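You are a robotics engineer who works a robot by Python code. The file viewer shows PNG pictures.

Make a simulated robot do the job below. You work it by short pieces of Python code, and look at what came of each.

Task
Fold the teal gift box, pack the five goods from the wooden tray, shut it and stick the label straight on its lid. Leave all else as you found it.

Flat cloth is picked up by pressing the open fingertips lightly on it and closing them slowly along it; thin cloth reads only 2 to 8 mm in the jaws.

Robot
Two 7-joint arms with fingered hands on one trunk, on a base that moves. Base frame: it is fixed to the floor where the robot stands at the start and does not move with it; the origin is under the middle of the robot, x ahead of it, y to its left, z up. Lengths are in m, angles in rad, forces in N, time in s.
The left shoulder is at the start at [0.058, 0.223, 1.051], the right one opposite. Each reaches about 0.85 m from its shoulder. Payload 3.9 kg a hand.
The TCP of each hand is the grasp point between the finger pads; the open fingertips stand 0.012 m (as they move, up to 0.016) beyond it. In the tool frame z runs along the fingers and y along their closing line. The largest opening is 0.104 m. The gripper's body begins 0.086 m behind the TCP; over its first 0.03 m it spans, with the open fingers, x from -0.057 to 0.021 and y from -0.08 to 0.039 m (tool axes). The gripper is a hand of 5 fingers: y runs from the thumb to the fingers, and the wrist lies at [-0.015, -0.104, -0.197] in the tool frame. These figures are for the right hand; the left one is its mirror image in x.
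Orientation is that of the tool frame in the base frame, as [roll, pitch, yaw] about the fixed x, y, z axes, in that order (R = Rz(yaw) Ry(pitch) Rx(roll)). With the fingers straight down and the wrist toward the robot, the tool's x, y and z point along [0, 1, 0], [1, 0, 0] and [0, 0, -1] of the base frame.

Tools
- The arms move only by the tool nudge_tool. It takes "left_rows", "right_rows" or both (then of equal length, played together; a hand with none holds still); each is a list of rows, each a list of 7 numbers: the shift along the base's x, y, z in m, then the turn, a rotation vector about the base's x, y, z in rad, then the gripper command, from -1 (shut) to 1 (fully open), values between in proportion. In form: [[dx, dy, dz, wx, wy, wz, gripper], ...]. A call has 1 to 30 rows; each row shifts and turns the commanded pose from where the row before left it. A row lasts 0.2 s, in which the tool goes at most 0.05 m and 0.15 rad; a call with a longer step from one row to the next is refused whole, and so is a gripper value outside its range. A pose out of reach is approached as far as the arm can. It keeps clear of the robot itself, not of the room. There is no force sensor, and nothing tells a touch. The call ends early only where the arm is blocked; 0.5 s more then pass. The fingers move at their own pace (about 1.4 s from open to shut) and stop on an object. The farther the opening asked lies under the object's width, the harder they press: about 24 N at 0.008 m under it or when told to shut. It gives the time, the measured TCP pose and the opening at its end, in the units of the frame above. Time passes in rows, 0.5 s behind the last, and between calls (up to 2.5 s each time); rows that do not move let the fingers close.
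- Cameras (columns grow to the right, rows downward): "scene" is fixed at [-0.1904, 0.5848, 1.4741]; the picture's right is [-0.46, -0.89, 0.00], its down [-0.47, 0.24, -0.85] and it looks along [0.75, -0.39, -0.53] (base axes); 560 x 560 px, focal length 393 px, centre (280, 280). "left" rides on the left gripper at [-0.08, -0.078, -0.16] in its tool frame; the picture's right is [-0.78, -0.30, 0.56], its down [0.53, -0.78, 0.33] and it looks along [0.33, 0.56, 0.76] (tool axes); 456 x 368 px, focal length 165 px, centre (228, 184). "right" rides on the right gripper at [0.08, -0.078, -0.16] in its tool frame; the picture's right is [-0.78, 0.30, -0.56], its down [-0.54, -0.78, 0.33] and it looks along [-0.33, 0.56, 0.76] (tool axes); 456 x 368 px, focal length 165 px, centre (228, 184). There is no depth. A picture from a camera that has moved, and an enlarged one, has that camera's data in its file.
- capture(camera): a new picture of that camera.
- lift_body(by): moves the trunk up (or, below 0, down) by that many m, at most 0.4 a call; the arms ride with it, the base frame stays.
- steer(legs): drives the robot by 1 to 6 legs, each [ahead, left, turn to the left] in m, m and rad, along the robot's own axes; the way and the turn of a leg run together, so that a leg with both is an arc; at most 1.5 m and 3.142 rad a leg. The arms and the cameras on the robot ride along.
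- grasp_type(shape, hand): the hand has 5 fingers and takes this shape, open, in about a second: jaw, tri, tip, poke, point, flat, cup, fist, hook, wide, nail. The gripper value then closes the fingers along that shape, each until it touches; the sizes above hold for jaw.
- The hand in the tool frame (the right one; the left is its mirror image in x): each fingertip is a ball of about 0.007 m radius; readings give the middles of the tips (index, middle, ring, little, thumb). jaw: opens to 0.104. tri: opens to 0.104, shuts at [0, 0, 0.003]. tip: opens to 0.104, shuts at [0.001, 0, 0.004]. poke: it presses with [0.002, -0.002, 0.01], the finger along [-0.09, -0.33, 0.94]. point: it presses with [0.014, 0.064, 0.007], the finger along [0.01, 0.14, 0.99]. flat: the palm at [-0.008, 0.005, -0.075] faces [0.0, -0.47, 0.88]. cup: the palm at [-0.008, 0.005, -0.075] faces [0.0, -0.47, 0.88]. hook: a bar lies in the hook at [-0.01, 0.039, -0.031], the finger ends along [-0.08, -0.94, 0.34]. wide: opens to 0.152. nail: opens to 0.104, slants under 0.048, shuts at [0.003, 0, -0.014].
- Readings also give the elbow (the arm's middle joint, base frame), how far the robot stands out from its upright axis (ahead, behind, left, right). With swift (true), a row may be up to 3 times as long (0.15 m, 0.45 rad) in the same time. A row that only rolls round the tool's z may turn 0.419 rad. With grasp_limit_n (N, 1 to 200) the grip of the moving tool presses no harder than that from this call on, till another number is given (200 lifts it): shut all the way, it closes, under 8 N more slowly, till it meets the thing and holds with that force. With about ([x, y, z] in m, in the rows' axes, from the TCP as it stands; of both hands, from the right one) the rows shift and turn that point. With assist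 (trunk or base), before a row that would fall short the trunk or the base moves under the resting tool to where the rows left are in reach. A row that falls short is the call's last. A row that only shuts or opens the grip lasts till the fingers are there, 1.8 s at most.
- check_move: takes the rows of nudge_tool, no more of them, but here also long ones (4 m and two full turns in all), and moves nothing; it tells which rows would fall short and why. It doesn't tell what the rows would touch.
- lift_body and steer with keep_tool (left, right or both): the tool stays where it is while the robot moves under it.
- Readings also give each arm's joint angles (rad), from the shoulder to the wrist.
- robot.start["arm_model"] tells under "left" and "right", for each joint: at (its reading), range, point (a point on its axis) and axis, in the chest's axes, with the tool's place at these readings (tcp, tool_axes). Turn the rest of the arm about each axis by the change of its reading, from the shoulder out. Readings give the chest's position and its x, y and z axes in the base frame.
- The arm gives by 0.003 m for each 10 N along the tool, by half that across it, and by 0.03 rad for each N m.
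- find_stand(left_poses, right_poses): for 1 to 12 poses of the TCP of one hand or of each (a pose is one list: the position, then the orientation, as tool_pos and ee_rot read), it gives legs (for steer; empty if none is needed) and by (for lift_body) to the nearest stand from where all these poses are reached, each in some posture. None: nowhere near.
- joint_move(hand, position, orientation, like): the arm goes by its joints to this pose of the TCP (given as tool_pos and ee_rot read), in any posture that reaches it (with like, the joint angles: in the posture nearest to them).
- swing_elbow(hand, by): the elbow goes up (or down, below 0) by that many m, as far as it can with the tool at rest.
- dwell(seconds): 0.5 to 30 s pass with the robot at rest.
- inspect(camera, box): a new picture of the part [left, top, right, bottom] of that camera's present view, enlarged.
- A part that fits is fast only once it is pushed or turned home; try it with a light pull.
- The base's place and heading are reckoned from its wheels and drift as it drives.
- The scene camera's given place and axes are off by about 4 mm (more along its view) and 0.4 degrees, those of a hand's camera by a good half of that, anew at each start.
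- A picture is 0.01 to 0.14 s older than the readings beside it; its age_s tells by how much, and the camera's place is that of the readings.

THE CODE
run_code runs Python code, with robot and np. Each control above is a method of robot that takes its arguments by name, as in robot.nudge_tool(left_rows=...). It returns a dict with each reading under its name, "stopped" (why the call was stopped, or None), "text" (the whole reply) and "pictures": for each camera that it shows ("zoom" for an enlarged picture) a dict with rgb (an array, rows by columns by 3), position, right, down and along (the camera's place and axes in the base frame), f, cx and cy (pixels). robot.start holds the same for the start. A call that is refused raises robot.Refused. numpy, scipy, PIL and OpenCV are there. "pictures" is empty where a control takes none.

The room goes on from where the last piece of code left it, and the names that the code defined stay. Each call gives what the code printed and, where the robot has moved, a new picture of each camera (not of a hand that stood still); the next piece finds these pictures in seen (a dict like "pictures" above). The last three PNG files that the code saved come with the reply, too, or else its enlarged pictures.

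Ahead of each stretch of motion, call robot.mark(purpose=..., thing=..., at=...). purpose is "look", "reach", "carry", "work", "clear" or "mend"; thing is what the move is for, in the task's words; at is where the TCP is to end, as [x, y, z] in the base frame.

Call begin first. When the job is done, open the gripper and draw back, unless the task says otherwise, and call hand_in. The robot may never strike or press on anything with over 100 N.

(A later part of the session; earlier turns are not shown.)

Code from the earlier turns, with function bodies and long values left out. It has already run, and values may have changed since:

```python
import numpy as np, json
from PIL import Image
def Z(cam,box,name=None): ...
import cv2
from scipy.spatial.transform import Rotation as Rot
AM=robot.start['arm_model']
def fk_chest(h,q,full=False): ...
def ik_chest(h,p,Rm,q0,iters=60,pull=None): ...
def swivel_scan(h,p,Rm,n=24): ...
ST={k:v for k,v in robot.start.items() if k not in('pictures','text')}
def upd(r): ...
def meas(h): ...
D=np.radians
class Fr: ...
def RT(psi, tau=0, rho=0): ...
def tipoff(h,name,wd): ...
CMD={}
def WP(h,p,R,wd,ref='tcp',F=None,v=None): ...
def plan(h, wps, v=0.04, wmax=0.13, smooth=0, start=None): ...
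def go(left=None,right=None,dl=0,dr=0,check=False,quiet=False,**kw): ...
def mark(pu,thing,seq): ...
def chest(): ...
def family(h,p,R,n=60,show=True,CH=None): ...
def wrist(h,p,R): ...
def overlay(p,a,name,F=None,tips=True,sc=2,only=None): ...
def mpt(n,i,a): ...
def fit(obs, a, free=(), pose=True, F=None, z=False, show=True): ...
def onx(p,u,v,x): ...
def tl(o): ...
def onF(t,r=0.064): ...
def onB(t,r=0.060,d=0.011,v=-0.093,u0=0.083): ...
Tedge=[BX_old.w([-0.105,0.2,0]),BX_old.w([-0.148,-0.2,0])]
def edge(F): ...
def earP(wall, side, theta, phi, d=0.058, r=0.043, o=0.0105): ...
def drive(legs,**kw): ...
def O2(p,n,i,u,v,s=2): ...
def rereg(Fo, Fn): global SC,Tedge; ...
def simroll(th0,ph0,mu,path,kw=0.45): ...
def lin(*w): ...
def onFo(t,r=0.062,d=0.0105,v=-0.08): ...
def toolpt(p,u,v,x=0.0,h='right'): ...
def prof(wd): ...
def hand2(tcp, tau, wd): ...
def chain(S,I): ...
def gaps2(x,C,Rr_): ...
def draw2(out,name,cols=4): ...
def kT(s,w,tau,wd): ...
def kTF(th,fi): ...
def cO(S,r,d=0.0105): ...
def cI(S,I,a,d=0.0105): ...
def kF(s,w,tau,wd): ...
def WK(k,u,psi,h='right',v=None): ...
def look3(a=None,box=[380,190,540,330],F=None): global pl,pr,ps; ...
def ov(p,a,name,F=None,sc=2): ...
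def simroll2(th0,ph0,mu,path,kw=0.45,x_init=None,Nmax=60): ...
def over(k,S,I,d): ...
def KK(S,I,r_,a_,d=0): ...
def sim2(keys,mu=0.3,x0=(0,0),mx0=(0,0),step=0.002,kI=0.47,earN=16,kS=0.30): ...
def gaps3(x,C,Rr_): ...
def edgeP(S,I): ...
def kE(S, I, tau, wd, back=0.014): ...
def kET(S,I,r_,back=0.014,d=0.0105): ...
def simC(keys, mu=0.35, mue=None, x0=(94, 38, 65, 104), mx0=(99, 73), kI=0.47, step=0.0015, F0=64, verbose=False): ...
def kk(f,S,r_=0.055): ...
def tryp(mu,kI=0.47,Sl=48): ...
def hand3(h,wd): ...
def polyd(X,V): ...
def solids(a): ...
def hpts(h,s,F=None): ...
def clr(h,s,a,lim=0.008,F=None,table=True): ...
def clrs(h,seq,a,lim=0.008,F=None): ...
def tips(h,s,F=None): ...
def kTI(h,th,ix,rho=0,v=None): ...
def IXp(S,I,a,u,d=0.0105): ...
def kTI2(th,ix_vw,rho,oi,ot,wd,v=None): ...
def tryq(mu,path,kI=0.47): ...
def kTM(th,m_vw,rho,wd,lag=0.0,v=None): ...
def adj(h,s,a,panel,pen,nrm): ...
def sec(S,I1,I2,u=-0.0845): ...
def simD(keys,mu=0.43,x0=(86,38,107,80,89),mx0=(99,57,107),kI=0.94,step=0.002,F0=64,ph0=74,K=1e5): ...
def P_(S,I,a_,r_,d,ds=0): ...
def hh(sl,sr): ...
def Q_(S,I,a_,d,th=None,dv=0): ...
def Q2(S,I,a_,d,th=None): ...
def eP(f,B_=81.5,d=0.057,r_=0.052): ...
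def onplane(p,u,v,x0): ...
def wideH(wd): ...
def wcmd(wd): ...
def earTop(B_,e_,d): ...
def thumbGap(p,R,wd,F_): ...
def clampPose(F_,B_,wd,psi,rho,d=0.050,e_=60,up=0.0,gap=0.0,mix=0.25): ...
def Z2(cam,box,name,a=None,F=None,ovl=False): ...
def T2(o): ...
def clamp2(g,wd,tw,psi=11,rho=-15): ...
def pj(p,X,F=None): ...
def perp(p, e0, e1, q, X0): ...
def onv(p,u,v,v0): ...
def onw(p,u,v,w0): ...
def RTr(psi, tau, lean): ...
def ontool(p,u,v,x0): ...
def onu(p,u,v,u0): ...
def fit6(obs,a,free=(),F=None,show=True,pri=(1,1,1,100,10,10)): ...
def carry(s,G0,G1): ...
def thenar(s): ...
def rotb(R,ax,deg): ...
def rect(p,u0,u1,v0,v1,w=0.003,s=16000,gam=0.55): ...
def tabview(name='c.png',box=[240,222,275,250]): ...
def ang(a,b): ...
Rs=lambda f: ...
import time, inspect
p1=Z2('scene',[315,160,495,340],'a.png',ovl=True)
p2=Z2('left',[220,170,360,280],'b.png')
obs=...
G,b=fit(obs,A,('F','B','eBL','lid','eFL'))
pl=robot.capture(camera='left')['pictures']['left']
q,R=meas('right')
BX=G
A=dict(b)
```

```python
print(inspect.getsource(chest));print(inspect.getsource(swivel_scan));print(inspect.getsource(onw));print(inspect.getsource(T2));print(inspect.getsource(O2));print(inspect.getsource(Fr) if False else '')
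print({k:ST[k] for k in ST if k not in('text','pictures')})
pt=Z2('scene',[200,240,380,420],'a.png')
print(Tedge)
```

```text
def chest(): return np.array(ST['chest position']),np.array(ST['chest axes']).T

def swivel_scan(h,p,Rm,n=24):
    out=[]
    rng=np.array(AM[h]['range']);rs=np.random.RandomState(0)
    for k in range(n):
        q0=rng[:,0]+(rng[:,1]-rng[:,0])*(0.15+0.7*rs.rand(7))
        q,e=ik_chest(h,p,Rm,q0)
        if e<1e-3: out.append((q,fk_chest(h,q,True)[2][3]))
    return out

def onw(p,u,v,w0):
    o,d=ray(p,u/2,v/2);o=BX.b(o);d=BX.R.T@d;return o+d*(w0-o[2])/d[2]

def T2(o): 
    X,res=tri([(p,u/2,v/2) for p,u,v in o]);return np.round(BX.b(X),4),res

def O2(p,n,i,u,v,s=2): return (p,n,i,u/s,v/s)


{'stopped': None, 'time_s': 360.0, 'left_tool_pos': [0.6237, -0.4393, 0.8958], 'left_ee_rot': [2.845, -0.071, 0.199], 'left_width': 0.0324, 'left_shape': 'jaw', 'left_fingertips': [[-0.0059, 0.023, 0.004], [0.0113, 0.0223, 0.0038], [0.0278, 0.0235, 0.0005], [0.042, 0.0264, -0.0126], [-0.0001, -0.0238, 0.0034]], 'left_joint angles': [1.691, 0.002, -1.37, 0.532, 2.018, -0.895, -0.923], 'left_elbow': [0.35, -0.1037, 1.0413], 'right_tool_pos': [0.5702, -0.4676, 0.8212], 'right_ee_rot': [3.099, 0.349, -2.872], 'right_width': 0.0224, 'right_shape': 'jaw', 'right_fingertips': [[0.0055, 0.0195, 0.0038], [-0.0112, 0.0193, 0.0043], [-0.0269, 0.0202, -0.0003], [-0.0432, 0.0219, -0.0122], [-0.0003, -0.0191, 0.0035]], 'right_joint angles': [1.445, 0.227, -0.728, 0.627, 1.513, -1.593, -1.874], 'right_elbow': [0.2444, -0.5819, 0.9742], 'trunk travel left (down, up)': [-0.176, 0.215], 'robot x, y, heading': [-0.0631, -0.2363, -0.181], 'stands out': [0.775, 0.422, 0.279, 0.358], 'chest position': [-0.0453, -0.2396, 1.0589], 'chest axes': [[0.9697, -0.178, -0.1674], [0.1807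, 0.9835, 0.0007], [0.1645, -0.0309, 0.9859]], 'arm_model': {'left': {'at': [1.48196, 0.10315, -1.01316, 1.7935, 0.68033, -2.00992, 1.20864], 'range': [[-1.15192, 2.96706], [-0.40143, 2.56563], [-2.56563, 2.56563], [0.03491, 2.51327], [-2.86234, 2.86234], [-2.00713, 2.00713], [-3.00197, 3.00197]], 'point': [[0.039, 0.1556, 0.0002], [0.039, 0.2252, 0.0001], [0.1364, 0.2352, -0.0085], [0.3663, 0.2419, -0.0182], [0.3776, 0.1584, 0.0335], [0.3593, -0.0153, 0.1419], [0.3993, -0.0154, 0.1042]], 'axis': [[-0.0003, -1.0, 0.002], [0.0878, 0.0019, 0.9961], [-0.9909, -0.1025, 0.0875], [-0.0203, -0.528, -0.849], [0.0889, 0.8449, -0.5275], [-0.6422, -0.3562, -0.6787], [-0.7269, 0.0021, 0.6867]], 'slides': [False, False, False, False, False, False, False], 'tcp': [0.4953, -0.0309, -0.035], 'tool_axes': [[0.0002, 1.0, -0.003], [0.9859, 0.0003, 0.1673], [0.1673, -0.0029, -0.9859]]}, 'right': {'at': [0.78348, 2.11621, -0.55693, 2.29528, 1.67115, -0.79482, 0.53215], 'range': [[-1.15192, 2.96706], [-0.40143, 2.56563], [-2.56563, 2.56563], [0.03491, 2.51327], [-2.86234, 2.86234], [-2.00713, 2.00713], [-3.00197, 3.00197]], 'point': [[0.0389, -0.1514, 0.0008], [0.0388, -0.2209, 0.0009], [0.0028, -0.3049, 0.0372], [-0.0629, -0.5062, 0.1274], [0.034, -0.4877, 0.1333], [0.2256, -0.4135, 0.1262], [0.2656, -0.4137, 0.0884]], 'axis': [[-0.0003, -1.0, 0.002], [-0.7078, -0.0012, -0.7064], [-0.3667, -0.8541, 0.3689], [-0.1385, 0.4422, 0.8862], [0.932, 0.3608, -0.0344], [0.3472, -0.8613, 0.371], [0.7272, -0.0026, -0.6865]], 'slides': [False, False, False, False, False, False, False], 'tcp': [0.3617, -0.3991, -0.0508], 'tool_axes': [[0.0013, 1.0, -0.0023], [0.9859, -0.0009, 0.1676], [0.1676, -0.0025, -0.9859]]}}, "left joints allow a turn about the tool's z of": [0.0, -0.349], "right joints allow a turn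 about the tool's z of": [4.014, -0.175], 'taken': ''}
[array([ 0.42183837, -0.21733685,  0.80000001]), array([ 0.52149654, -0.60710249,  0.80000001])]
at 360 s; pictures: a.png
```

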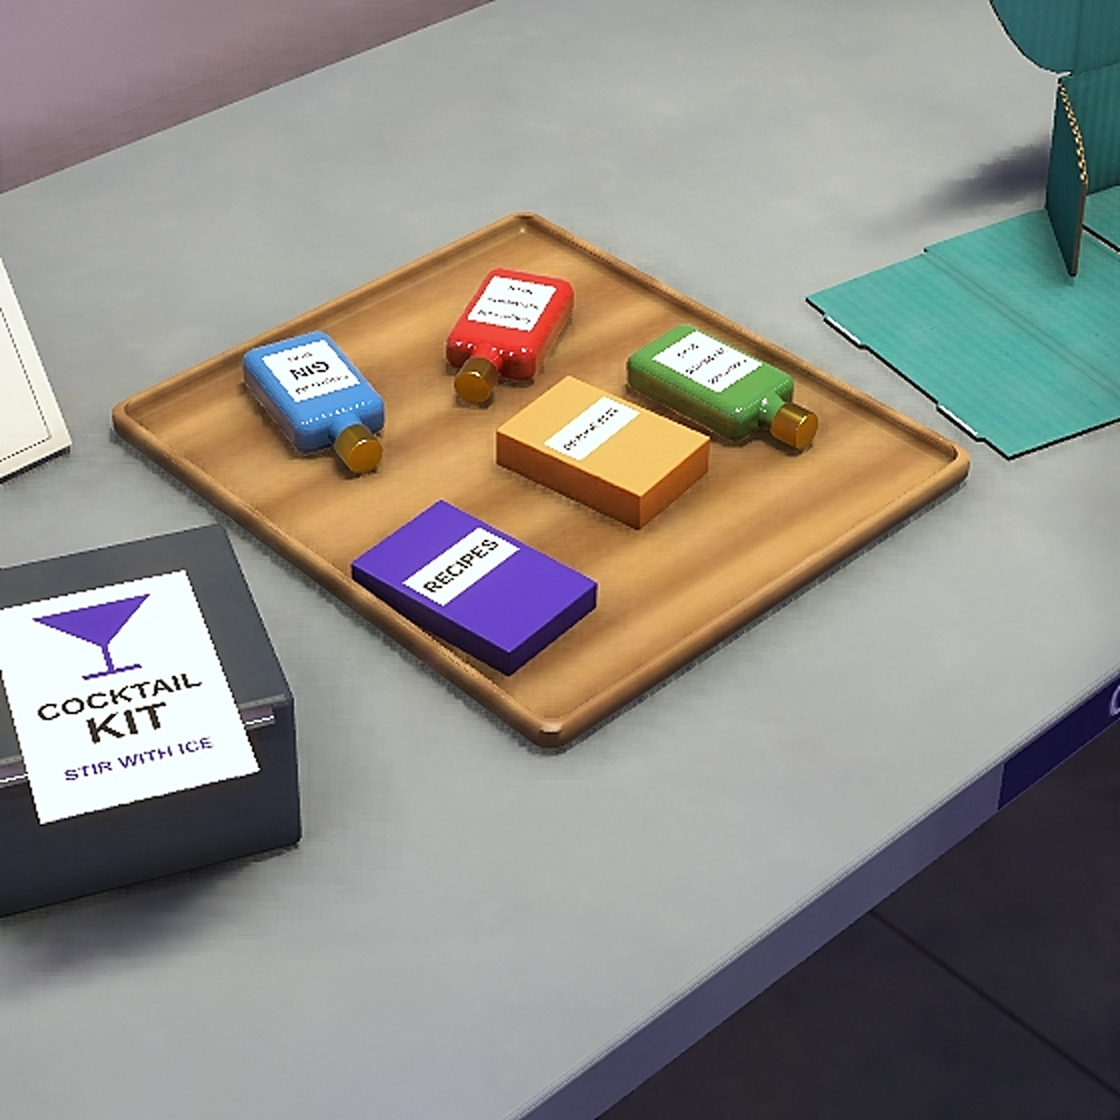

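```python
for n,(u,v) in dict(fr=(969,465),br=(530,213),bl=(111,412),fl=(550,735)).items(): print(n,np.round(onw(pt,u,v,0.008),3),np.round(BX.w(onw(pt,u,v,0.008)),3))
print('edge px',[np.round(onw(pt,u,v,-0.001),3) for u,v in((530,1105),(1110,678))], edge(BX))
eT=(Tedge[0]-Tedge[1]);eT/=np.linalg.norm(eT);nT=np.array([eT[1],-eT[0],0]);thT=np.arctan2(nT[1],nT[0]);print(np.degrees(thT))
def dl_(P): return (P-Tedge[0])@nT,(P-Tedge[0])@eT
def boxat(theta,l,dc=0.003):
    t=D(theta);d=dc+0.083*np.cos(t)+0.129*np.sin(t);O=Tedge[0]+d*nT+l*eT;O[2]=BX.O[2];return Fr(O,thT+t)
print('origin d,l',dl_(BX.O),'robot',dl_(np.r_[ST['robot x, y, heading'][:2],0.8]))
def chest_at(d,l,hd):
    x0,y0,h0=ST['robot x, y, heading'];cp,cr=chest();P=Tedge[0]+d*nT+l*eT;Rz=Rot.from_euler('z',D(hd)-h0).as_matrix()
    return (np.r_[P[:2],0]+Rz@(cp-[x0,y0,0]),Rz@cr),(P[0],P[1],D(hd))
def best(h,s,CH,n=16):
    o=[x for x in family(h,s[0],s[1],n=n,show=False,CH=CH) if x[0][1]<1.9]
    if not o: return None
    return max(o,key=lambda x:x[2])
l0=dl_(BX.O)[1]
G1=boxat(25,l0-0.02)
def keyposes(G):
    return [('left','press0',WP('left',[0.04,0.257,0.005],RT(-90,0),0.03)),('left','press1',WP('left',[0.04,0.257,0.005],RT(-90,0),0.03,F=G)),
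    ('left','under',WP('left',[-0.055,0.225,-0.012],RT(-35,75),0.03,ref='im',F=G)),('left','S80',WP('left',[-0.03,0.155,0.085],RT(-75,70),0.03,ref='im',F=G)),
    ('left','roll0',WP('left',[-0.02,0.16,0.085],RT(-90,75),0.07,F=G)),('left','pinch',WP('left',[-0.034,0.127,0.02],RTr(-100,0,20),0.01,F=G)),
    ('right','ear0',WP('right',[-0.115,0.19,0.04],RT(115,-25),0.104,ref='im',F=G)),('right','ear0n',WP('right',[-0.115,0.19,0.04],RT(115,-25),0.104,ref='im')),('right','gate',WP('right',[0,0.077,0.005],RT(90,0),0.05,F=G)),
    ('right','hold',WP('right',[0,-0.03,0.005],RT(90,0),0.05,F=G)),('right','top',WP('right',[0.028,0.1228,0.08],RT(80,17,4),0.032,ref='im',F=G))]
for d,l,hd in [(-0.474,dl_(np.r_[ST['robot x, y, heading'][:2],0.8])[1],-10.4),(-0.42,l0-0.05,14),(-0.42,l0-0.12,30),(-0.42,l0+0.02,25)]:
    CH,b_=chest_at(d,l,hd);print('stand',np.round(b_,3))
    for h,n,s in keyposes(G1):
        x=best(h,s,CH);sh=CH[0]+CH[1]@np.array(AM[h]['point'][1])
        print('  ',h,n,round(np.linalg.norm(wrist(h,s[0],s[1])-sh),3),None if x is None else (np.round(x[0],2),round(x[2],2)))
```

```text
fr [-0.078  0.312  0.008] [ 0.5   -0.029  0.809]
br [0.211 0.369 0.008] [0.786 0.041 0.809]
bl [0.156 0.629 0.008] [0.718 0.298 0.809]
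fl [-0.132  0.565  0.008] [0.434 0.22  0.809]
edge px [array([-0.271,  0.658, -0.001]), array([-0.21 ,  0.347, -0.001])] (np.float64(-0.13869419853733442), np.float64(-0.20488024990726303))
14.342526673193003
origin d,l (np.float64(0.1358718393523386), np.float64(-0.1588354992443974)) robot (np.float64(-0.474521393852446), np.float64(0.10175594175717625))
stand [-0.063 -0.236 -0.182]
   left press0 0.601 (array([ 1.74,  0.62, -1.81,  0.75, -0.75,  1.23,  1.76]), np.float64(0.72))
   left press1 0.378 (array([ 0.84,  0.8 , -0.54,  1.99,  1.07, -1.39,  0.05]), np.float64(0.53))
   left under 0.415 (array([ 0.15,  0.29, -0.94,  1.84, -1.81, -1.24,  1.69]), np.float64(0.68))
   left S80 0.347 (array([ 0.09,  0.08, -0.18,  2.11, -2.08,  0.25,  2.23]), np.float64(0.41))
   left roll0 0.387 (array([ 0.23,  0.24, -0.14,  1.95, -1.26,  0.43,  1.71]), np.float64(0.56))
   left pinch 0.417 (array([ 1.01,  0.27, -0.73,  1.83,  0.53, -1.62, -0.1 ]), np.float64(0.39))
   right ear0 0.522 (array([ 2.13,  0.06, -2.03,  1.32, -0.86,  1.33,  1.31]), np.float64(0.46))
   right ear0n 0.615 (array([ 1.87, -0.35, -1.72,  0.58, -1.14,  1.52,  1.81]), np.float64(0.06))
   right gate 0.679 None
   right hold 0.74 None
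   right top 0.698 None
stand [ 0.067 -0.524  0.244]
   left press0 0.648 None
   left press1 0.425 (array([ 0.85,  1.04, -0.55,  1.79,  1.59, -1.32, -0.64]), np.float64(0.68))
   left under 0.359 (array([ 0.12,  1.03, -1.06,  2.06, -1.8 , -1.23,  2.27]), np.float64(0.45))
   left S80 0.36 (array([ 0.07,  0.14,  0.32,  2.06, -1.29,  1.03,  1.9 ]), np.float64(0.46))
   left roll0 0.421 (array([ 0.5 ,  1.09, -0.72,  1.81,  0.26,  0.81,  0.85]), np.float64(0.7))
   left pinch 0.337 (array([ 0.84,  0.63, -0.56,  2.14,  0.99, -1.53, -0.46]), np.float64(0.37))
   right ear0 0.506 (array([ 1.99, -0.09, -1.74,  1.41, -1.11,  1.32,  2.12]), np.float64(0.31))
   right ear0n 0.621 None
   right gate 0.575 (array([ 1.84,  0.01, -1.97,  0.98, -0.6 ,  1.08,  1.79]), np.float64(0.41))
   right hold 0.586 (array([ 1.84,  0.14, -2.04,  0.89, -0.52,  1.22,  1.58]), np.float64(0.53))
   right top 0.579 (array([ 1.86,  0.06, -1.91,  0.95, -0.32,  1.04,  1.81]), np.float64(0.46))
stand [ 0.084 -0.592  0.524]
   left press0 0.728 None
   left press1 0.508 (array([ 1.76,  0.83, -1.76,  1.4 , -0.97,  1.02,  2.09]), np.float64(0.81))
   left under 0.397 (array([-0.17,  0.25, -0.05,  1.91, -0.42,  0.51,  0.7 ]), np.float64(0.61))
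   left S80 0.431 (array([ 1.29,  1.04, -1.69,  1.76,  0.78,  0.8 ,  0.42]), np.float64(0.75))
   left roll0 0.496 (array([ 0.94,  0.83, -1.03,  1.46,  0.07,  1.01,  1.11]), np.float64(1.0))
   left pinch 0.403 (array([ 1.11,  0.56, -0.86,  1.89,  1.19, -1.35, -0.66]), np.float64(0.63))
   right ear0 0.5 (array([ 1.84,  0.06, -1.58,  1.44, -1.32,  1.44,  2.34]), np.float64(0.46))
   right ear0n 0.614 (array([ 1.62, -0.37, -0.95,  0.6 ,  1.07, -1.66, -0.66]), np.float64(0.03))
   right gate 0.544 (array([ 1.79,  0.28, -1.84,  1.19, -0.85,  0.98,  2.06]), np.float64(0.69))
   right hold 0.543 (array([ 1.83,  0.47, -1.92,  1.2 , -0.74,  1.06,  1.85]), np.float64(0.65))
   right top 0.544 (array([ 1.83,  0.35, -1.8 ,  1.19, -0.55,  0.86,  2.04]), np.float64(0.75))
stand [ 0.049 -0.456  0.436]
   left press0 0.676 None
   left press1 0.446 (array([ 1.08,  0.62, -0.77,  1.7 ,  1.39, -1.4 , -0.52]), np.float64(0.6))
   left under 0.377 (array([ 0.27,  0.69, -1.14,  1.99, -1.83, -0.96,  2.11]), np.float64(0.52))
   left S80 0.377 (array([ 0.22,  0.22, -0.22,  1.99, -1.34,  0.71,  1.86]), np.float64(0.52))
   left roll0 0.438 (array([ 0.75,  0.7 , -0.91,  1.74, -0.06,  0.64,  1.04]), np.float64(0.78))
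   left pinch 0.392 (array([ 0.95,  0.18, -0.75,  1.93,  0.79, -1.61, -0.5 ]), np.float64(0.4))
   right ear0 0.42 (array([ 1.88,  0.38, -1.61,  1.81, -1.29,  1.41,  2.3 ]), np.float64(0.6))
   right ear0n 0.534 (array([ 1.49,  0.  , -1.03,  1.25,  1.24, -1.79, -0.5 ]), np.float64(0.21))
   right gate 0.506 (array([ 1.87,  0.52, -1.94,  1.41, -0.77,  1.  ,  1.89]), np.float64(0.63))
   right hold 0.532 (array([ 1.88,  0.65, -1.99,  1.27, -0.68,  1.16,  1.64]), np.float64(0.58))
   right top 0.514 (array([ 1.9 ,  0.57, -1.89,  1.37, -0.45,  0.95,  1.87]), np.float64(0.67))
at 360 s; pictures: none, as the robot has not moved
```

```python
def earsim_one(X,r_,nm,wall,th,phi,rest,step=0.25):
    # returns new angle and the contact; ear polygon in (d,r), card on the outer side
    t=D(th);er=np.array([wall*np.cos(t),0,np.sin(t)]);n=np.array([-wall*np.sin(t),0,np.cos(t)]);vo=np.array([0,1.,0]);H=np.array([wall*0.083,0.126,0.003])
    poly=np.array([(0,.0035),(.0785,.0035),(.0785,.059),(.054,.071),(0,.075)])
    Y=X-H;near=(np.linalg.norm(Y,axis=1)<0.13);Y=Y[near];rr=r_[near];nn=nm[near]
    if not len(Y): return max(rest,0),None
    def gap(ph):
        f=D(ph);ed=vo*np.cos(f)+n*np.sin(f);eo=-n*np.cos(f)+vo*np.sin(f)
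        q=np.stack([Y@ed,Y@er],1);o=Y@eo-0.0014
        ins=np.ones(len(q),bool);best=np.full(len(q),9.);cp=q.copy()
        for i in range(5):
            a,b=poly[i],poly[(i+1)%5];e=b-a;ins&=(e[0]*(q[:,1]-a[1])-e[1]*(q[:,0]-a[0]))>=0
            s=np.clip((q-a)@e/(e@e),0,1);c=a+s[:,None]*e;dd=np.linalg.norm(q-c,axis=1);m=dd<best;best[m]=dd[m];cp[m]=c[m]
        best[ins]=0;cp[ins]=q[ins]
        g=np.hypot(best,np.maximum(np.abs(o)-0.0014,0))-rr;i=g.argmin()
        return g[i],(nn[i],int(cp[i,0]*1e3),int(cp[i,1]*1e3),int(np.degrees(np.arctan2(q[i,0]-cp[i,0],max(o[i]-0.0014,1e-6)))),'out' if o[i]>0 else 'IN')
    g,c=gap(phi)
    if g<0:
        while g<0 and phi<150: phi+=step;g,c=gap(phi)
        return phi,c
    while phi>rest:
        g2,c2=gap(phi-step)
        if g2<0: return phi,c2
        phi-=step
    return phi,None
def earsim(seq,G,a,du=0,dv=0,show=True,every=1):
    f,b=a.get('eFL',0),a['eBL'];mf=2*f;mb=2*b;out=[]
    for i,s in enumerate(seq):
        X,r_,nm=hpts('right',s,G);X=X+[du,dv,0]
        f,cf=earsim_one(X,r_,nm,-1,a['F'],f,mf/2);b,cb=earsim_one(X,r_,nm,1,a['B'],b,mb/2);mf=max(mf,f);mb=max(mb,b);out.append((f,b,cf,cb))
        if show and (i%every==0 or i==len(seq)-1):
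            aa=dict(a,eFL=f,eBL=b);c={k:v for k,v in clr('right',s,aa,0.006,G).items() if 'eFL' not in k and 'eBL' not in k}
            print(i,np.round(G.b(s[0]+s[1]@tipoff('right','index',s[2])),3),round(f),cf,round(b),cb,c)
    return out
G1=Fr(BX.O-0.002*nT,thT+D(25))
def sweepkeys(G):
    K=[([-0.158,0.152,0.04],120,-32,0.104),([-0.10,0.152,0.04],120,-32,0.104),([-0.065,0.156,0.035],120,-25,0.104),([-0.027,0.170,0.025],120,-15,0.104),([-0.021,0.160,0.018],108,-5,0.104),([-0.022,0.140,0.016],92,0,0.09),([-0.022,0.122,0.016],90,0,0.07),([-0.022,0.108,0.014],90,0,0.05),([-0.022,0.108,0.010],90,0,0.05)]
    return [WP('right',p,RT(ps,ta),w,ref='index',F=G) for p,ps,ta,w in K]
W=sweepkeys(G1);seq=plan('right',W[1:],v=0.003,wmax=0.03,start=W[0][:3])
o=earsim(seq,G1,A,every=3)
```

```text
0 [-0.155  0.152  0.04 ] 0 None 58 None {}
3 [-0.146  0.152  0.04 ] 0 None 58 None {}
6 [-0.137  0.152  0.04 ] 0 None 58 None {}
9 [-0.128  0.152  0.04 ] 6 (np.str_('little'), 60, 67, 12, 'out') 58 None {}
12 [-0.119  0.152  0.04 ] 15 (np.str_('little'), 60, 67, 10, 'out') 58 None {}
15 [-0.11   0.152  0.04 ] 22 (np.str_('little'), 62, 66, 10, 'out') 58 None {}
18 [-0.101  0.152  0.04 ] 29 (np.str_('little'), 64, 65, 12, 'out') 58 None {}
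21 [-0.093  0.153  0.039] 35 (np.str_('ring'), 50, 36, 0, 'out') 58 None {}
24 [-0.085  0.154  0.038] 42 (np.str_('ring'), 54, 34, 0, 'out') 58 None {}
27 [-0.077  0.155  0.037] 47 (np.str_('ring'), 60, 33, 0, 'out') 58 None {}
30 [-0.068  0.156  0.035] 51 (np.str_('ring'), 66, 31, 0, 'out') 58 None {}
33 [-0.061  0.158  0.034] 54 (np.str_('middle'), 55, 27, 0, 'out') 58 None {}
36 [-0.053  0.161  0.032] 56 (np.str_('middle'), 62, 24, 0, 'out') 58 None {}
39 [-0.046  0.163  0.03 ] 58 (np.str_('index'), 53, 44, 0, 'out') 58 None {}
42 [-0.038  0.166  0.028] 60 (np.str_('index'), 60, 41, 0, 'out') 58 None {}
45 [-0.031  0.169  0.026] 62 (np.str_('index'), 68, 39, 0, 'out') 58 None {}
48 [-0.026  0.169  0.024] 65 (np.str_('index'), 71, 59, 0, 'out') 58 None {'wrist-T': 6}
51 [-0.024  0.165  0.021] 71 (np.str_('index'), 68, 63, 13, 'out') 58 None {'wrist-lid': 5, 'wrist-T': 5}
54 [-0.022  0.162  0.019] 78 (np.str_('index'), 68, 64, 20, 'out') 59 (np.str_('little'), 77, 59, 0, 'out') {'wrist-lid': 5, 'wrist-T': 6}
57 [-0.021  0.157  0.018] 84 (np.str_('index'), 67, 64, 10, 'out') 66 (np.str_('little'), 68, 64, 0, 'out') {}
60 [-0.021  0.152  0.017] 90 (np.str_('index'), 64, 65, 19, 'out') 76 (np.str_('little'), 58, 68, 20, 'out') {}
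63 [-0.022  0.145  0.017] 97 (np.str_('index'), 62, 66, 11, 'out') 88 (np.str_('little'), 56, 69, 11, 'out') {}
66 [-0.022  0.136  0.016] 105 (np.str_('index'), 61, 67, 6, 'out') 101 (np.str_('little'), 55, 70, 28, 'out') {'middle-SL': 5}
69 [-0.022  0.114  0.015] 115 (np.str_('index'), 62, 66, 10, 'out') 113 (np.str_('little'), 58, 68, 6, 'out') {'middle-base': 4, 'thumb-base': 6, 'index-base': 5}
71 [-0.022  0.108  0.01 ] 119 (np.str_('index'), 63, 66, 12, 'out') 118 (np.str_('little'), 60, 68, 7, 'out') {'middle-base': -1, 'thumb-base': 1, 'ring-base': 3, 'index-base': 0, 'middle-table': 2, 'thumb-table': 4, 'index-table': 3}
at 360 s; pictures: none, as the robot has not moved
```

```python
def track(h,seq,q0,CH,gain=0.15):
    cp,cr=CH;rng=np.array(AM[h]['range']);q=np.array(q0,float);Q=[];E=[];EL=[]
    for s in seq:
        p=cr.T@(s[0]-cp);Rm=cr.T@s[1]
        for k in range(2):
            q,e=ik_chest(h,p,Rm,q,iters=15)
            T,A_,P,AX=fk_chest(h,q,True);J=np.vstack([np.cross(AX,T-P).T,0.3*AX.T]);N=np.linalg.svd(J)[2][-1]
            g=1/(q-rng[:,0]+0.05)**2-1/(rng[:,1]-q+0.05)**2;g[3]=0
            q=np.clip(q+N*np.clip(gain*(N@g),-0.06,0.06),rng[:,0],rng[:,1])
        q,e=ik_chest(h,p,Rm,q,iters=15);Q.append(q);E.append(e);EL.append(cp+cr@fk_chest(h,q,True)[2][3])
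    Q=np.array(Q);M=np.minimum(Q-rng[:,0],rng[:,1]-Q)
    return Q,np.array(E),M,np.array(EL)
def leftkeys(G):
    return [WP('left',[0.035,0.255,0.04],RT(-70,0),0.035),WP('left',[0.035,0.255,0.005],RT(-70,0),0.035),WP('left',[0.035,0.255,0.005],RT(-70,0),0.035,F=G),
      WP('left',[-0.02,0.29,0.04],RT(-65,25),0.04,F=G),WP('left',[-0.085,0.32,-0.015],RT(-55,78),0.05,ref='im',F=G),WP('left',[-0.05,0.25,0.01],RT(-60,78),0.05,ref='im',F=G),
      WP('left',[-0.03,0.19,0.095],RT(-80,75),0.05,ref='im',F=G),WP('left',[-0.02,0.14,0.09],RT(-90,75),0.07,F=G),WP('left',[-0.02,0.115,0.09],RT(-90,45),0.08,F=G),WP('left',[-0.034,0.127,0.02],RTr(-100,0,20),0.01,F=G)]
def rightkeys(G):
    return [WP('right',[-0.04,-0.12,0.12],RT(100,0),0.05),WP('right',[-0.16,0.15,0.11],RT(115,-32),0.104,ref='index',F=G)]+sweepkeys(G)+[WP('right',[0,0.07,0.1],RT(90,0),0.05,F=G),WP('right',[0,-0.045,0.005],RT(80,0),0.05,F=G),WP('right',[0.028,0.1228,0.09],RT(80,17,4),0.032,ref='im',F=G)]
sl=plan('left',leftkeys(G1),v=0.04,wmax=0.2);sr=plan('right',rightkeys(G1),v=0.04,wmax=0.2)
print(len(sl),len(sr),edge(G1))
for d,l,hd in [(-0.42,-0.02,5),(-0.42,-0.05,15),(-0.42,-0.08,10),(-0.42,-0.12,5),(-0.42,-0.12,15),(-0.44,-0.10,0)]:
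    CH,b_=chest_at(d,l,hd);out=[]
    for h,sq in(('left',sl),('right',sr)):
        Q,E,M,EL=track(h,sq,ST[h+'_joint angles'],CH);M=M[3:];i,j=np.unravel_index(M.argmin(),M.shape)
        out.append((h,round(E[3:].max()*1e3,1),round(M.min(),2),int(i+3),int(j),round(np.abs(np.diff(Q[3:],axis=0)).max(),2)))
    print(d,l,hd,np.round(b_,3),out)
```

```text
35 29 (np.float64(-0.14771123151226434), np.float64(0.46630765815499875))
-0.42 -0.02 5 [ 0.02  -0.341  0.087] [('left', np.float64(26.2), np.float64(0.0), 15, 3, np.float64(0.89)), ('right', np.float64(0.3), np.float64(0.31), 3, 5, np.float64(0.32))]
-0.42 -0.05 15 [ 0.027 -0.37   0.262] [('left', np.float64(0.3), np.float64(0.02), 16, 3, np.float64(0.72)), ('right', np.float64(0.3), np.float64(0.31), 6, 5, np.float64(0.28))]
-0.42 -0.08 10 [ 0.035 -0.399  0.175] [('left', np.float64(4.0), np.float64(0.0), 16, 3, np.float64(1.17)), ('right', np.float64(0.3), np.float64(0.35), 5, 5, np.float64(0.32))]
-0.42 -0.12 5 [ 0.045 -0.438  0.087] [('left', np.float64(0.2), np.float64(0.01), 17, 2, np.float64(1.65)), ('right', np.float64(0.1), np.float64(0.08), 12, 1, np.float64(0.41))]
-0.42 -0.12 15 [ 0.045 -0.438  0.262] [('left', np.float64(24.8), np.float64(0.0), 25, 6, np.float64(1.44)), ('right', np.float64(0.3), np.float64(0.36), 6, 5, np.float64(0.31))]
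-0.44 -0.1 0 [ 0.02  -0.423  0.   ] [('left', np.float64(5.9), np.float64(0.0), 17, 2, np.float64(1.35)), ('right', np.float64(16.1), np.float64(0.0), 12, 1, np.float64(0.77))]
at 360 s; pictures: none, as the robot has not moved
```

```python
def fullscan(stands,sl,sr,ql,qr,dz=0,skip=3):
    for d,l,hd in stands:
        CH,b_=chest_at(d,l,hd);CH=(CH[0]+[0,0,dz],CH[1]);out=[]
        for h,sq,q0 in(('left',sl,ql),('right',sr,qr)):
            Q,E,M,EL=track(h,sq,q0,CH);M=M[skip:];i,j=np.unravel_index(M.argmin(),M.shape)
            out.append('%s e%.1f m%.2f@%d j%d dq%.2f elb%.2f'%(h[0],E[skip:].max()*1e3,M.min(),i+skip,j,np.abs(np.diff(Q[skip:],axis=0)).max(),EL[skip:,2].min()-0.8))
        print(d,l,hd,dz,out)
LK=leftkeys(G1);sl2=[LK[2][:3]]*4+plan('left',LK[3:],v=0.03,wmax=0.12,start=LK[2][:3])
RK=rightkeys(G1);sr2=[RK[1][:3]]*4+plan('right',RK[2:],v=0.04,wmax=0.2,start=RK[1][:3])
ql=[0.9,0.9,-0.55,1.8,1.4,-1.35,-0.4];qr=[1.5,0.1,-1.0,1.3,1.3,-1.7,-0.5]
t=time.time()
fullscan([(-0.47,-0.15,25),(-0.47,-0.22,25),(-0.47,-0.28,30),(-0.44,-0.22,30),(-0.44,-0.28,38),(-0.5,-0.2,35),(-0.47,-0.1,30)],sl2,sr2,ql,qr);print(time.time()-t)
```

```text
-0.47 -0.15 25 0 ['l e0.2 m0.10@35 j2 dq0.27 elb0.03', 'r e0.1 m0.24@3 j5 dq0.29 elb0.18']
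-0.47 -0.22 25 0 ['l e0.2 m0.53@9 j3 dq0.26 elb-0.07', 'r e0.0 m0.18@9 j1 dq0.37 elb0.19']
-0.47 -0.28 30 0 ['l e0.3 m0.60@15 j1 dq0.21 elb-0.07', 'r e39.3 m0.00@11 j3 dq1.19 elb0.24']
-0.44 -0.22 30 0 ['l e0.2 m0.51@9 j3 dq0.26 elb-0.07', 'r e0.1 m0.25@3 j5 dq0.26 elb0.17']
-0.44 -0.28 38 0 ['l e0.2 m0.59@23 j1 dq0.19 elb-0.07', 'r e0.1 m0.24@3 j5 dq0.25 elb0.17']
-0.5 -0.2 35 0 ['l e0.3 m0.49@23 j1 dq0.24 elb-0.07', 'r e0.1 m0.23@3 j5 dq0.30 elb0.18']
-0.47 -0.1 30 0 ['l e0.2 m0.12@35 j2 dq0.20 elb-0.01', 'r e0.3 m0.23@3 j5 dq0.25 elb0.17']
2.8762876987457275
at 360 s; pictures: none, as the robot has not moved
```

```python
s0=CMD['right'];Rr=BX.R.T@s0[1];p0=BX.b(s0[0]);print(p0)
wr=[WP('right',p0+[0,0.001,0.006],Rr,0.05),WP('right',p0+[-0.012,0.001,0.06],Rr,0.05),WP('right',p0+[-0.03,0.004,0.10],Rr,0.055)]
sr=plan('right',wr,v=0.025,smooth=1)
clrs('right',sr,A)
print([hh(CMD['left'],s) for s in sr])
go(right=sr,check=True)
```

```text
[-0.02864825 -0.12806688  0.02050012]
0 [-0.029 -0.128  0.025] 0.612 {'index-eFR': 6, 'index-SR': 7, 'index-IR': -1}
1 [-0.031 -0.127  0.035] 0.609 {'index-IR': 5}
2 [-0.035 -0.127  0.054] 0.605 {}
3 [-0.041 -0.127  0.077] 0.599 {}
4 [-0.049 -0.126  0.099] 0.591 {}
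5 [-0.059 -0.124  0.121] 0.583 {}
[(np.float64(0.018), np.str_('index'), np.str_('palm3')), (np.float64(0.018), np.str_('index'), np.str_('palm3')), (np.float64(0.018), np.str_('thumb'), np.str_('little')), (np.float64(0.02), np.str_('index'), np.str_('little')), (np.float64(0.024), np.str_('index'), np.str_('little')), (np.float64(0.03), np.str_('palm1'), np.str_('little'))]
6 rows: every row is in reach
right fingertips at the last pose, as now bent (base frame): [[0.529, -0.446, 0.917], [0.545, -0.443, 0.922], [0.558, -0.439, 0.932], [0.568, -0.434, 0.949], [0.545, -0.482, 0.918]]
at 360 s; pictures: scene
```

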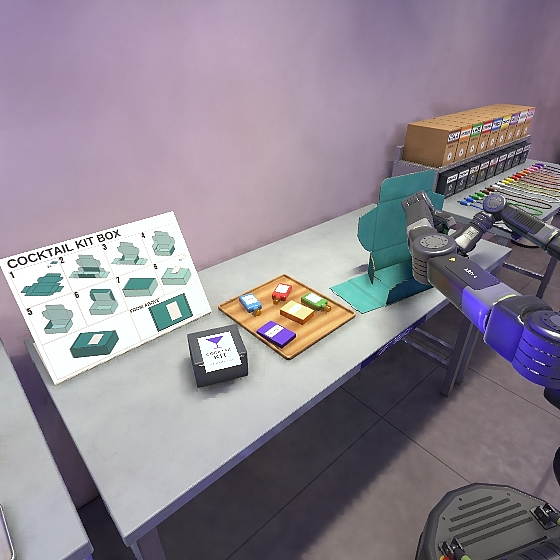

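```python
wr=[WP('right',p0+[0,0.004,0.003],Rr,0.048),WP('right',p0+[-0.016,0.004,0.06],Rr,0.05),WP('right',p0+[-0.04,0.004,0.10],Rr,0.055)]
sr=plan('right',wr,v=0.025,smooth=1)
mark('clear','right wall of the teal gift box',sr)
go(right=sr)
p2=Z2('left',[230,180,360,270],'b.png')
p3=tabview()
```

```text
left tcp [ 0.0261 -0.1037  0.0935] err mm [ 0.  -0.8 -0.4] rot deg [ 0.  -0.1 -0.1] w 0.0324 elbow [-0.231  0.245  0.24 ] q [1.689, 0.002, -1.37, 0.531, 2.019, -0.897, -0.925]
    idx [ 0.0236 -0.1275  0.096 ] mid [ 0.0404 -0.1242  0.0972] thumb [ 0.0235 -0.0821  0.0833]
right tcp [-0.0702 -0.1253  0.1205] err mm [-1.6 -1.2 -0. ] rot deg [ 0.1  0.1 -0.1] w 0.0541 elbow [-0.373 -0.261  0.182] q [1.461, 0.344, -0.654, 1.007, 1.562, -1.731, -1.559]
    idx [-0.0822 -0.0925  0.1164] mid [-0.0673 -0.0883  0.1224] thumb [-0.0615 -0.1598  0.1161]
t 362.4 chest [-0.0454, -0.2397, 1.0589]
at 362 s; pictures: scene, right, b.png, c.png
```

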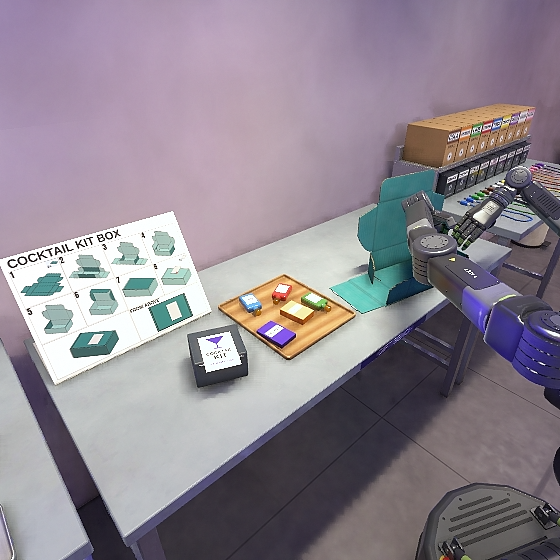

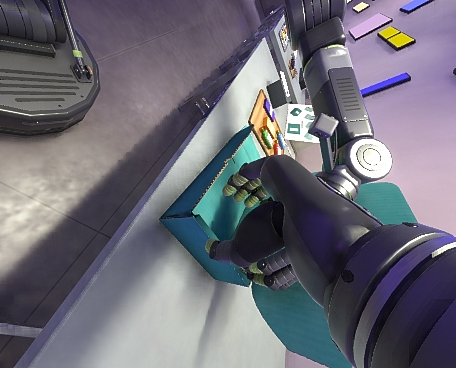

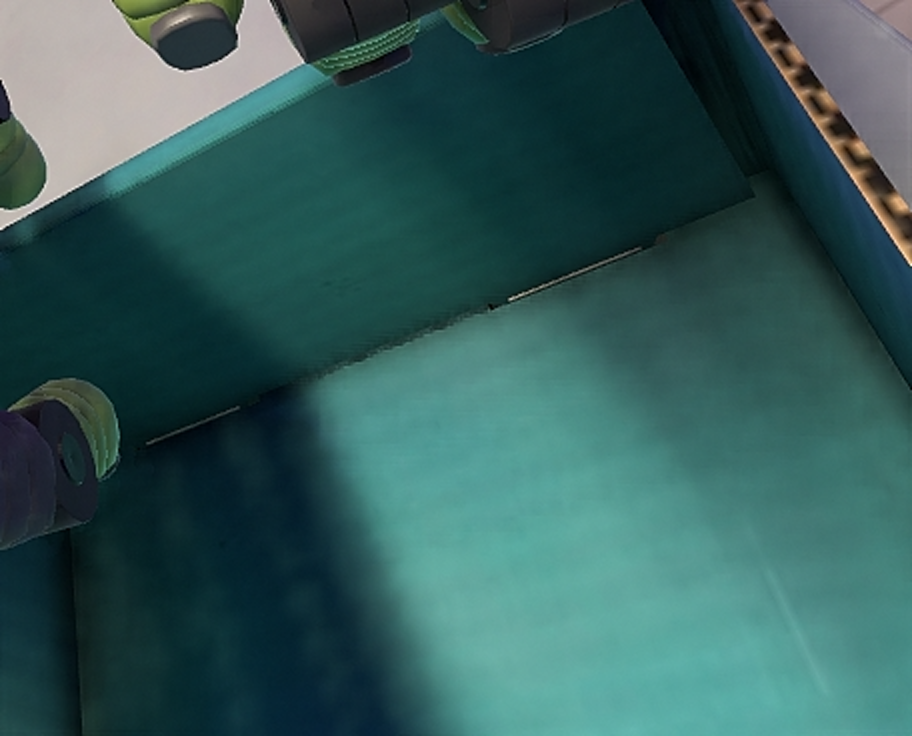

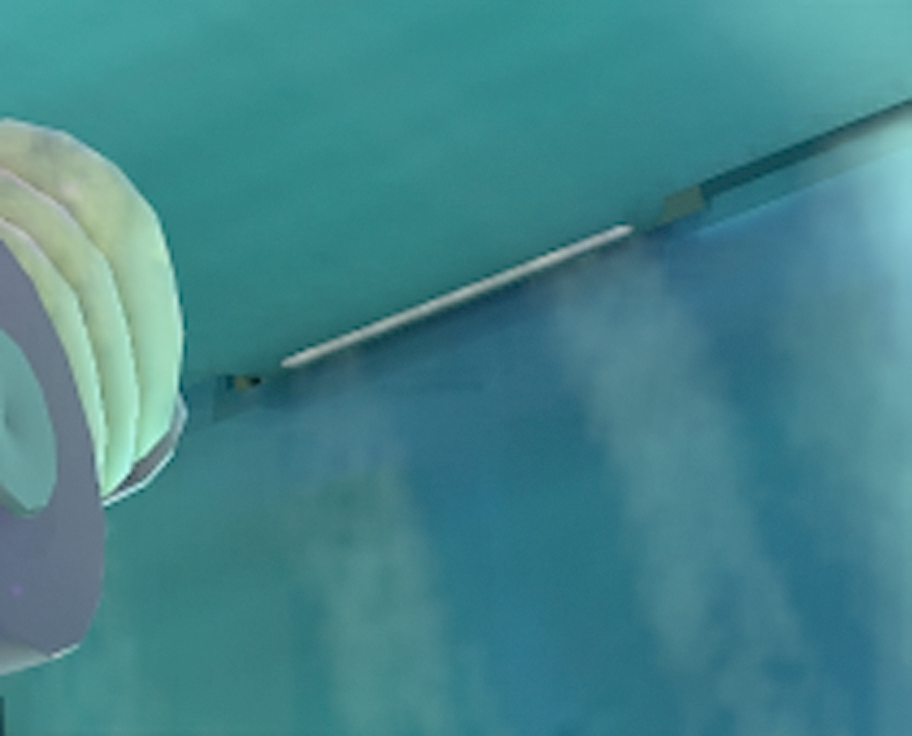

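```python
p4=tabview('c.png',[296,203,342,240])
p5=Z2('right',[150,180,270,290],'b.png')
p6=Z2('scene',[330,275,370,315],'a.png')
```

```text
at 362 s; pictures: c.png, b.png, a.png
```

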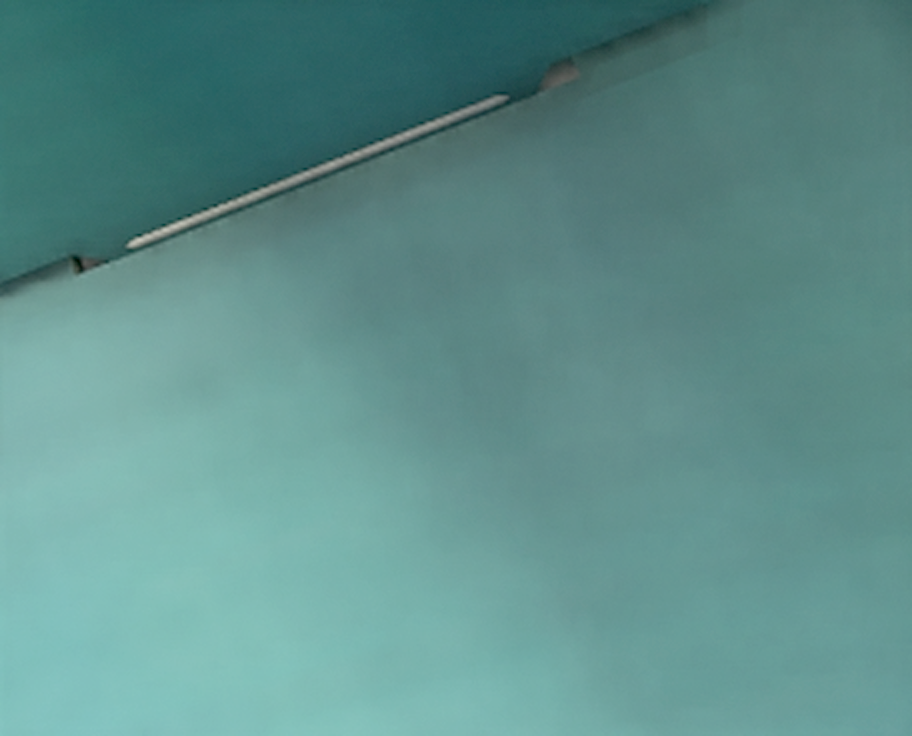

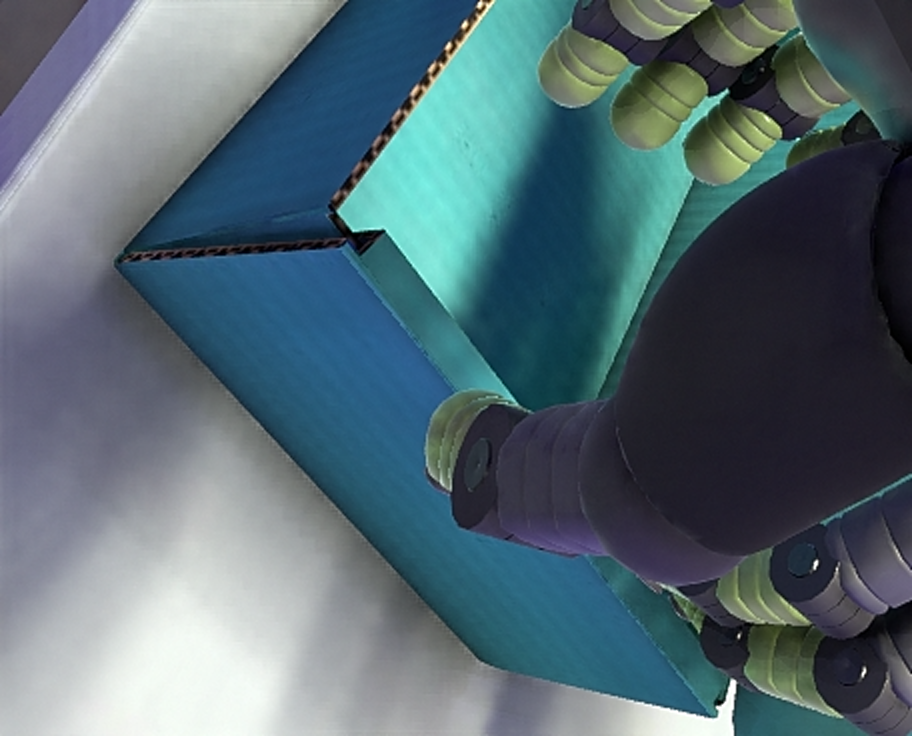

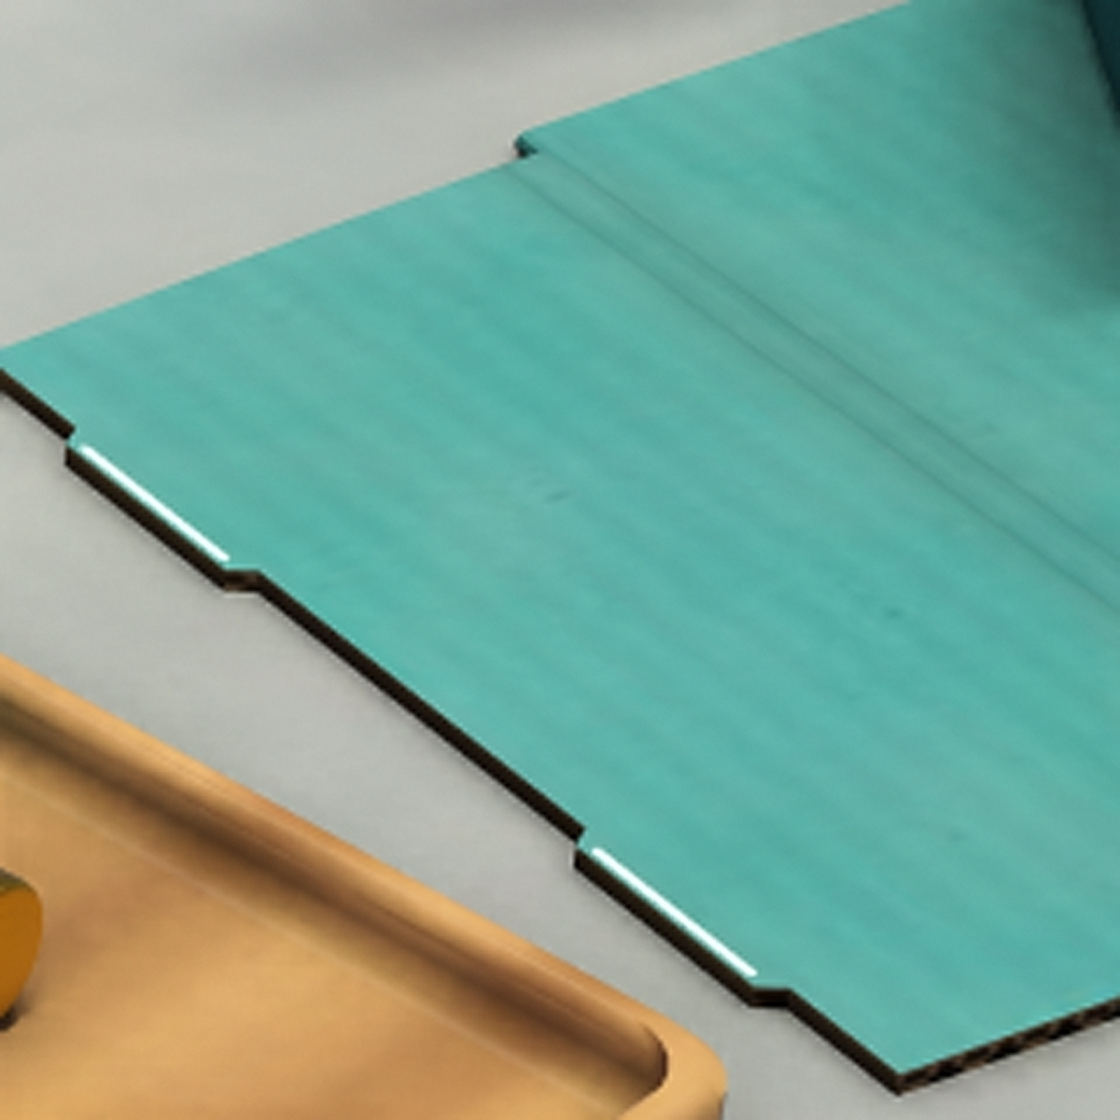

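```python
print('rear stripe',np.round(onw(p3,283,363,0.004),4),np.round(onw(p3,630,230,0.004),4))
print('front stripe',np.round(onw(p4,128,246,0.004),4),np.round(onw(p4,508,98,0.004),4))
print('cam',np.round(BX.b(p4['position']),3),np.round(BX.b(p5['position']),3))
p7=Z('left',[175,180,275,260]);overlay(p7,A,'a.png',only=['IR','SR'])
Image.fromarray(np.clip(255*(cv2.resize(p7['rgb'],None,fx=2,fy=2,interpolation=cv2.INTER_CUBIC)/255.)**0.7,0,255).astype(np.uint8)).save('b.png')
p8=Z('right',[215,240,300,310]);overlay(p8,A,'c.png',only=['IR','SR'])
```

```text
rear stripe [ 0.0578 -0.1222  0.004 ] [ 0.0322 -0.1219  0.004 ]
front stripe [-0.0299 -0.1224  0.004 ] [-0.0558 -0.1223  0.004 ]
cam [-0.084  0.001  0.217] [-0.178 -0.234  0.241]
at 362 s; pictures: a.png, b.png, c.png
```

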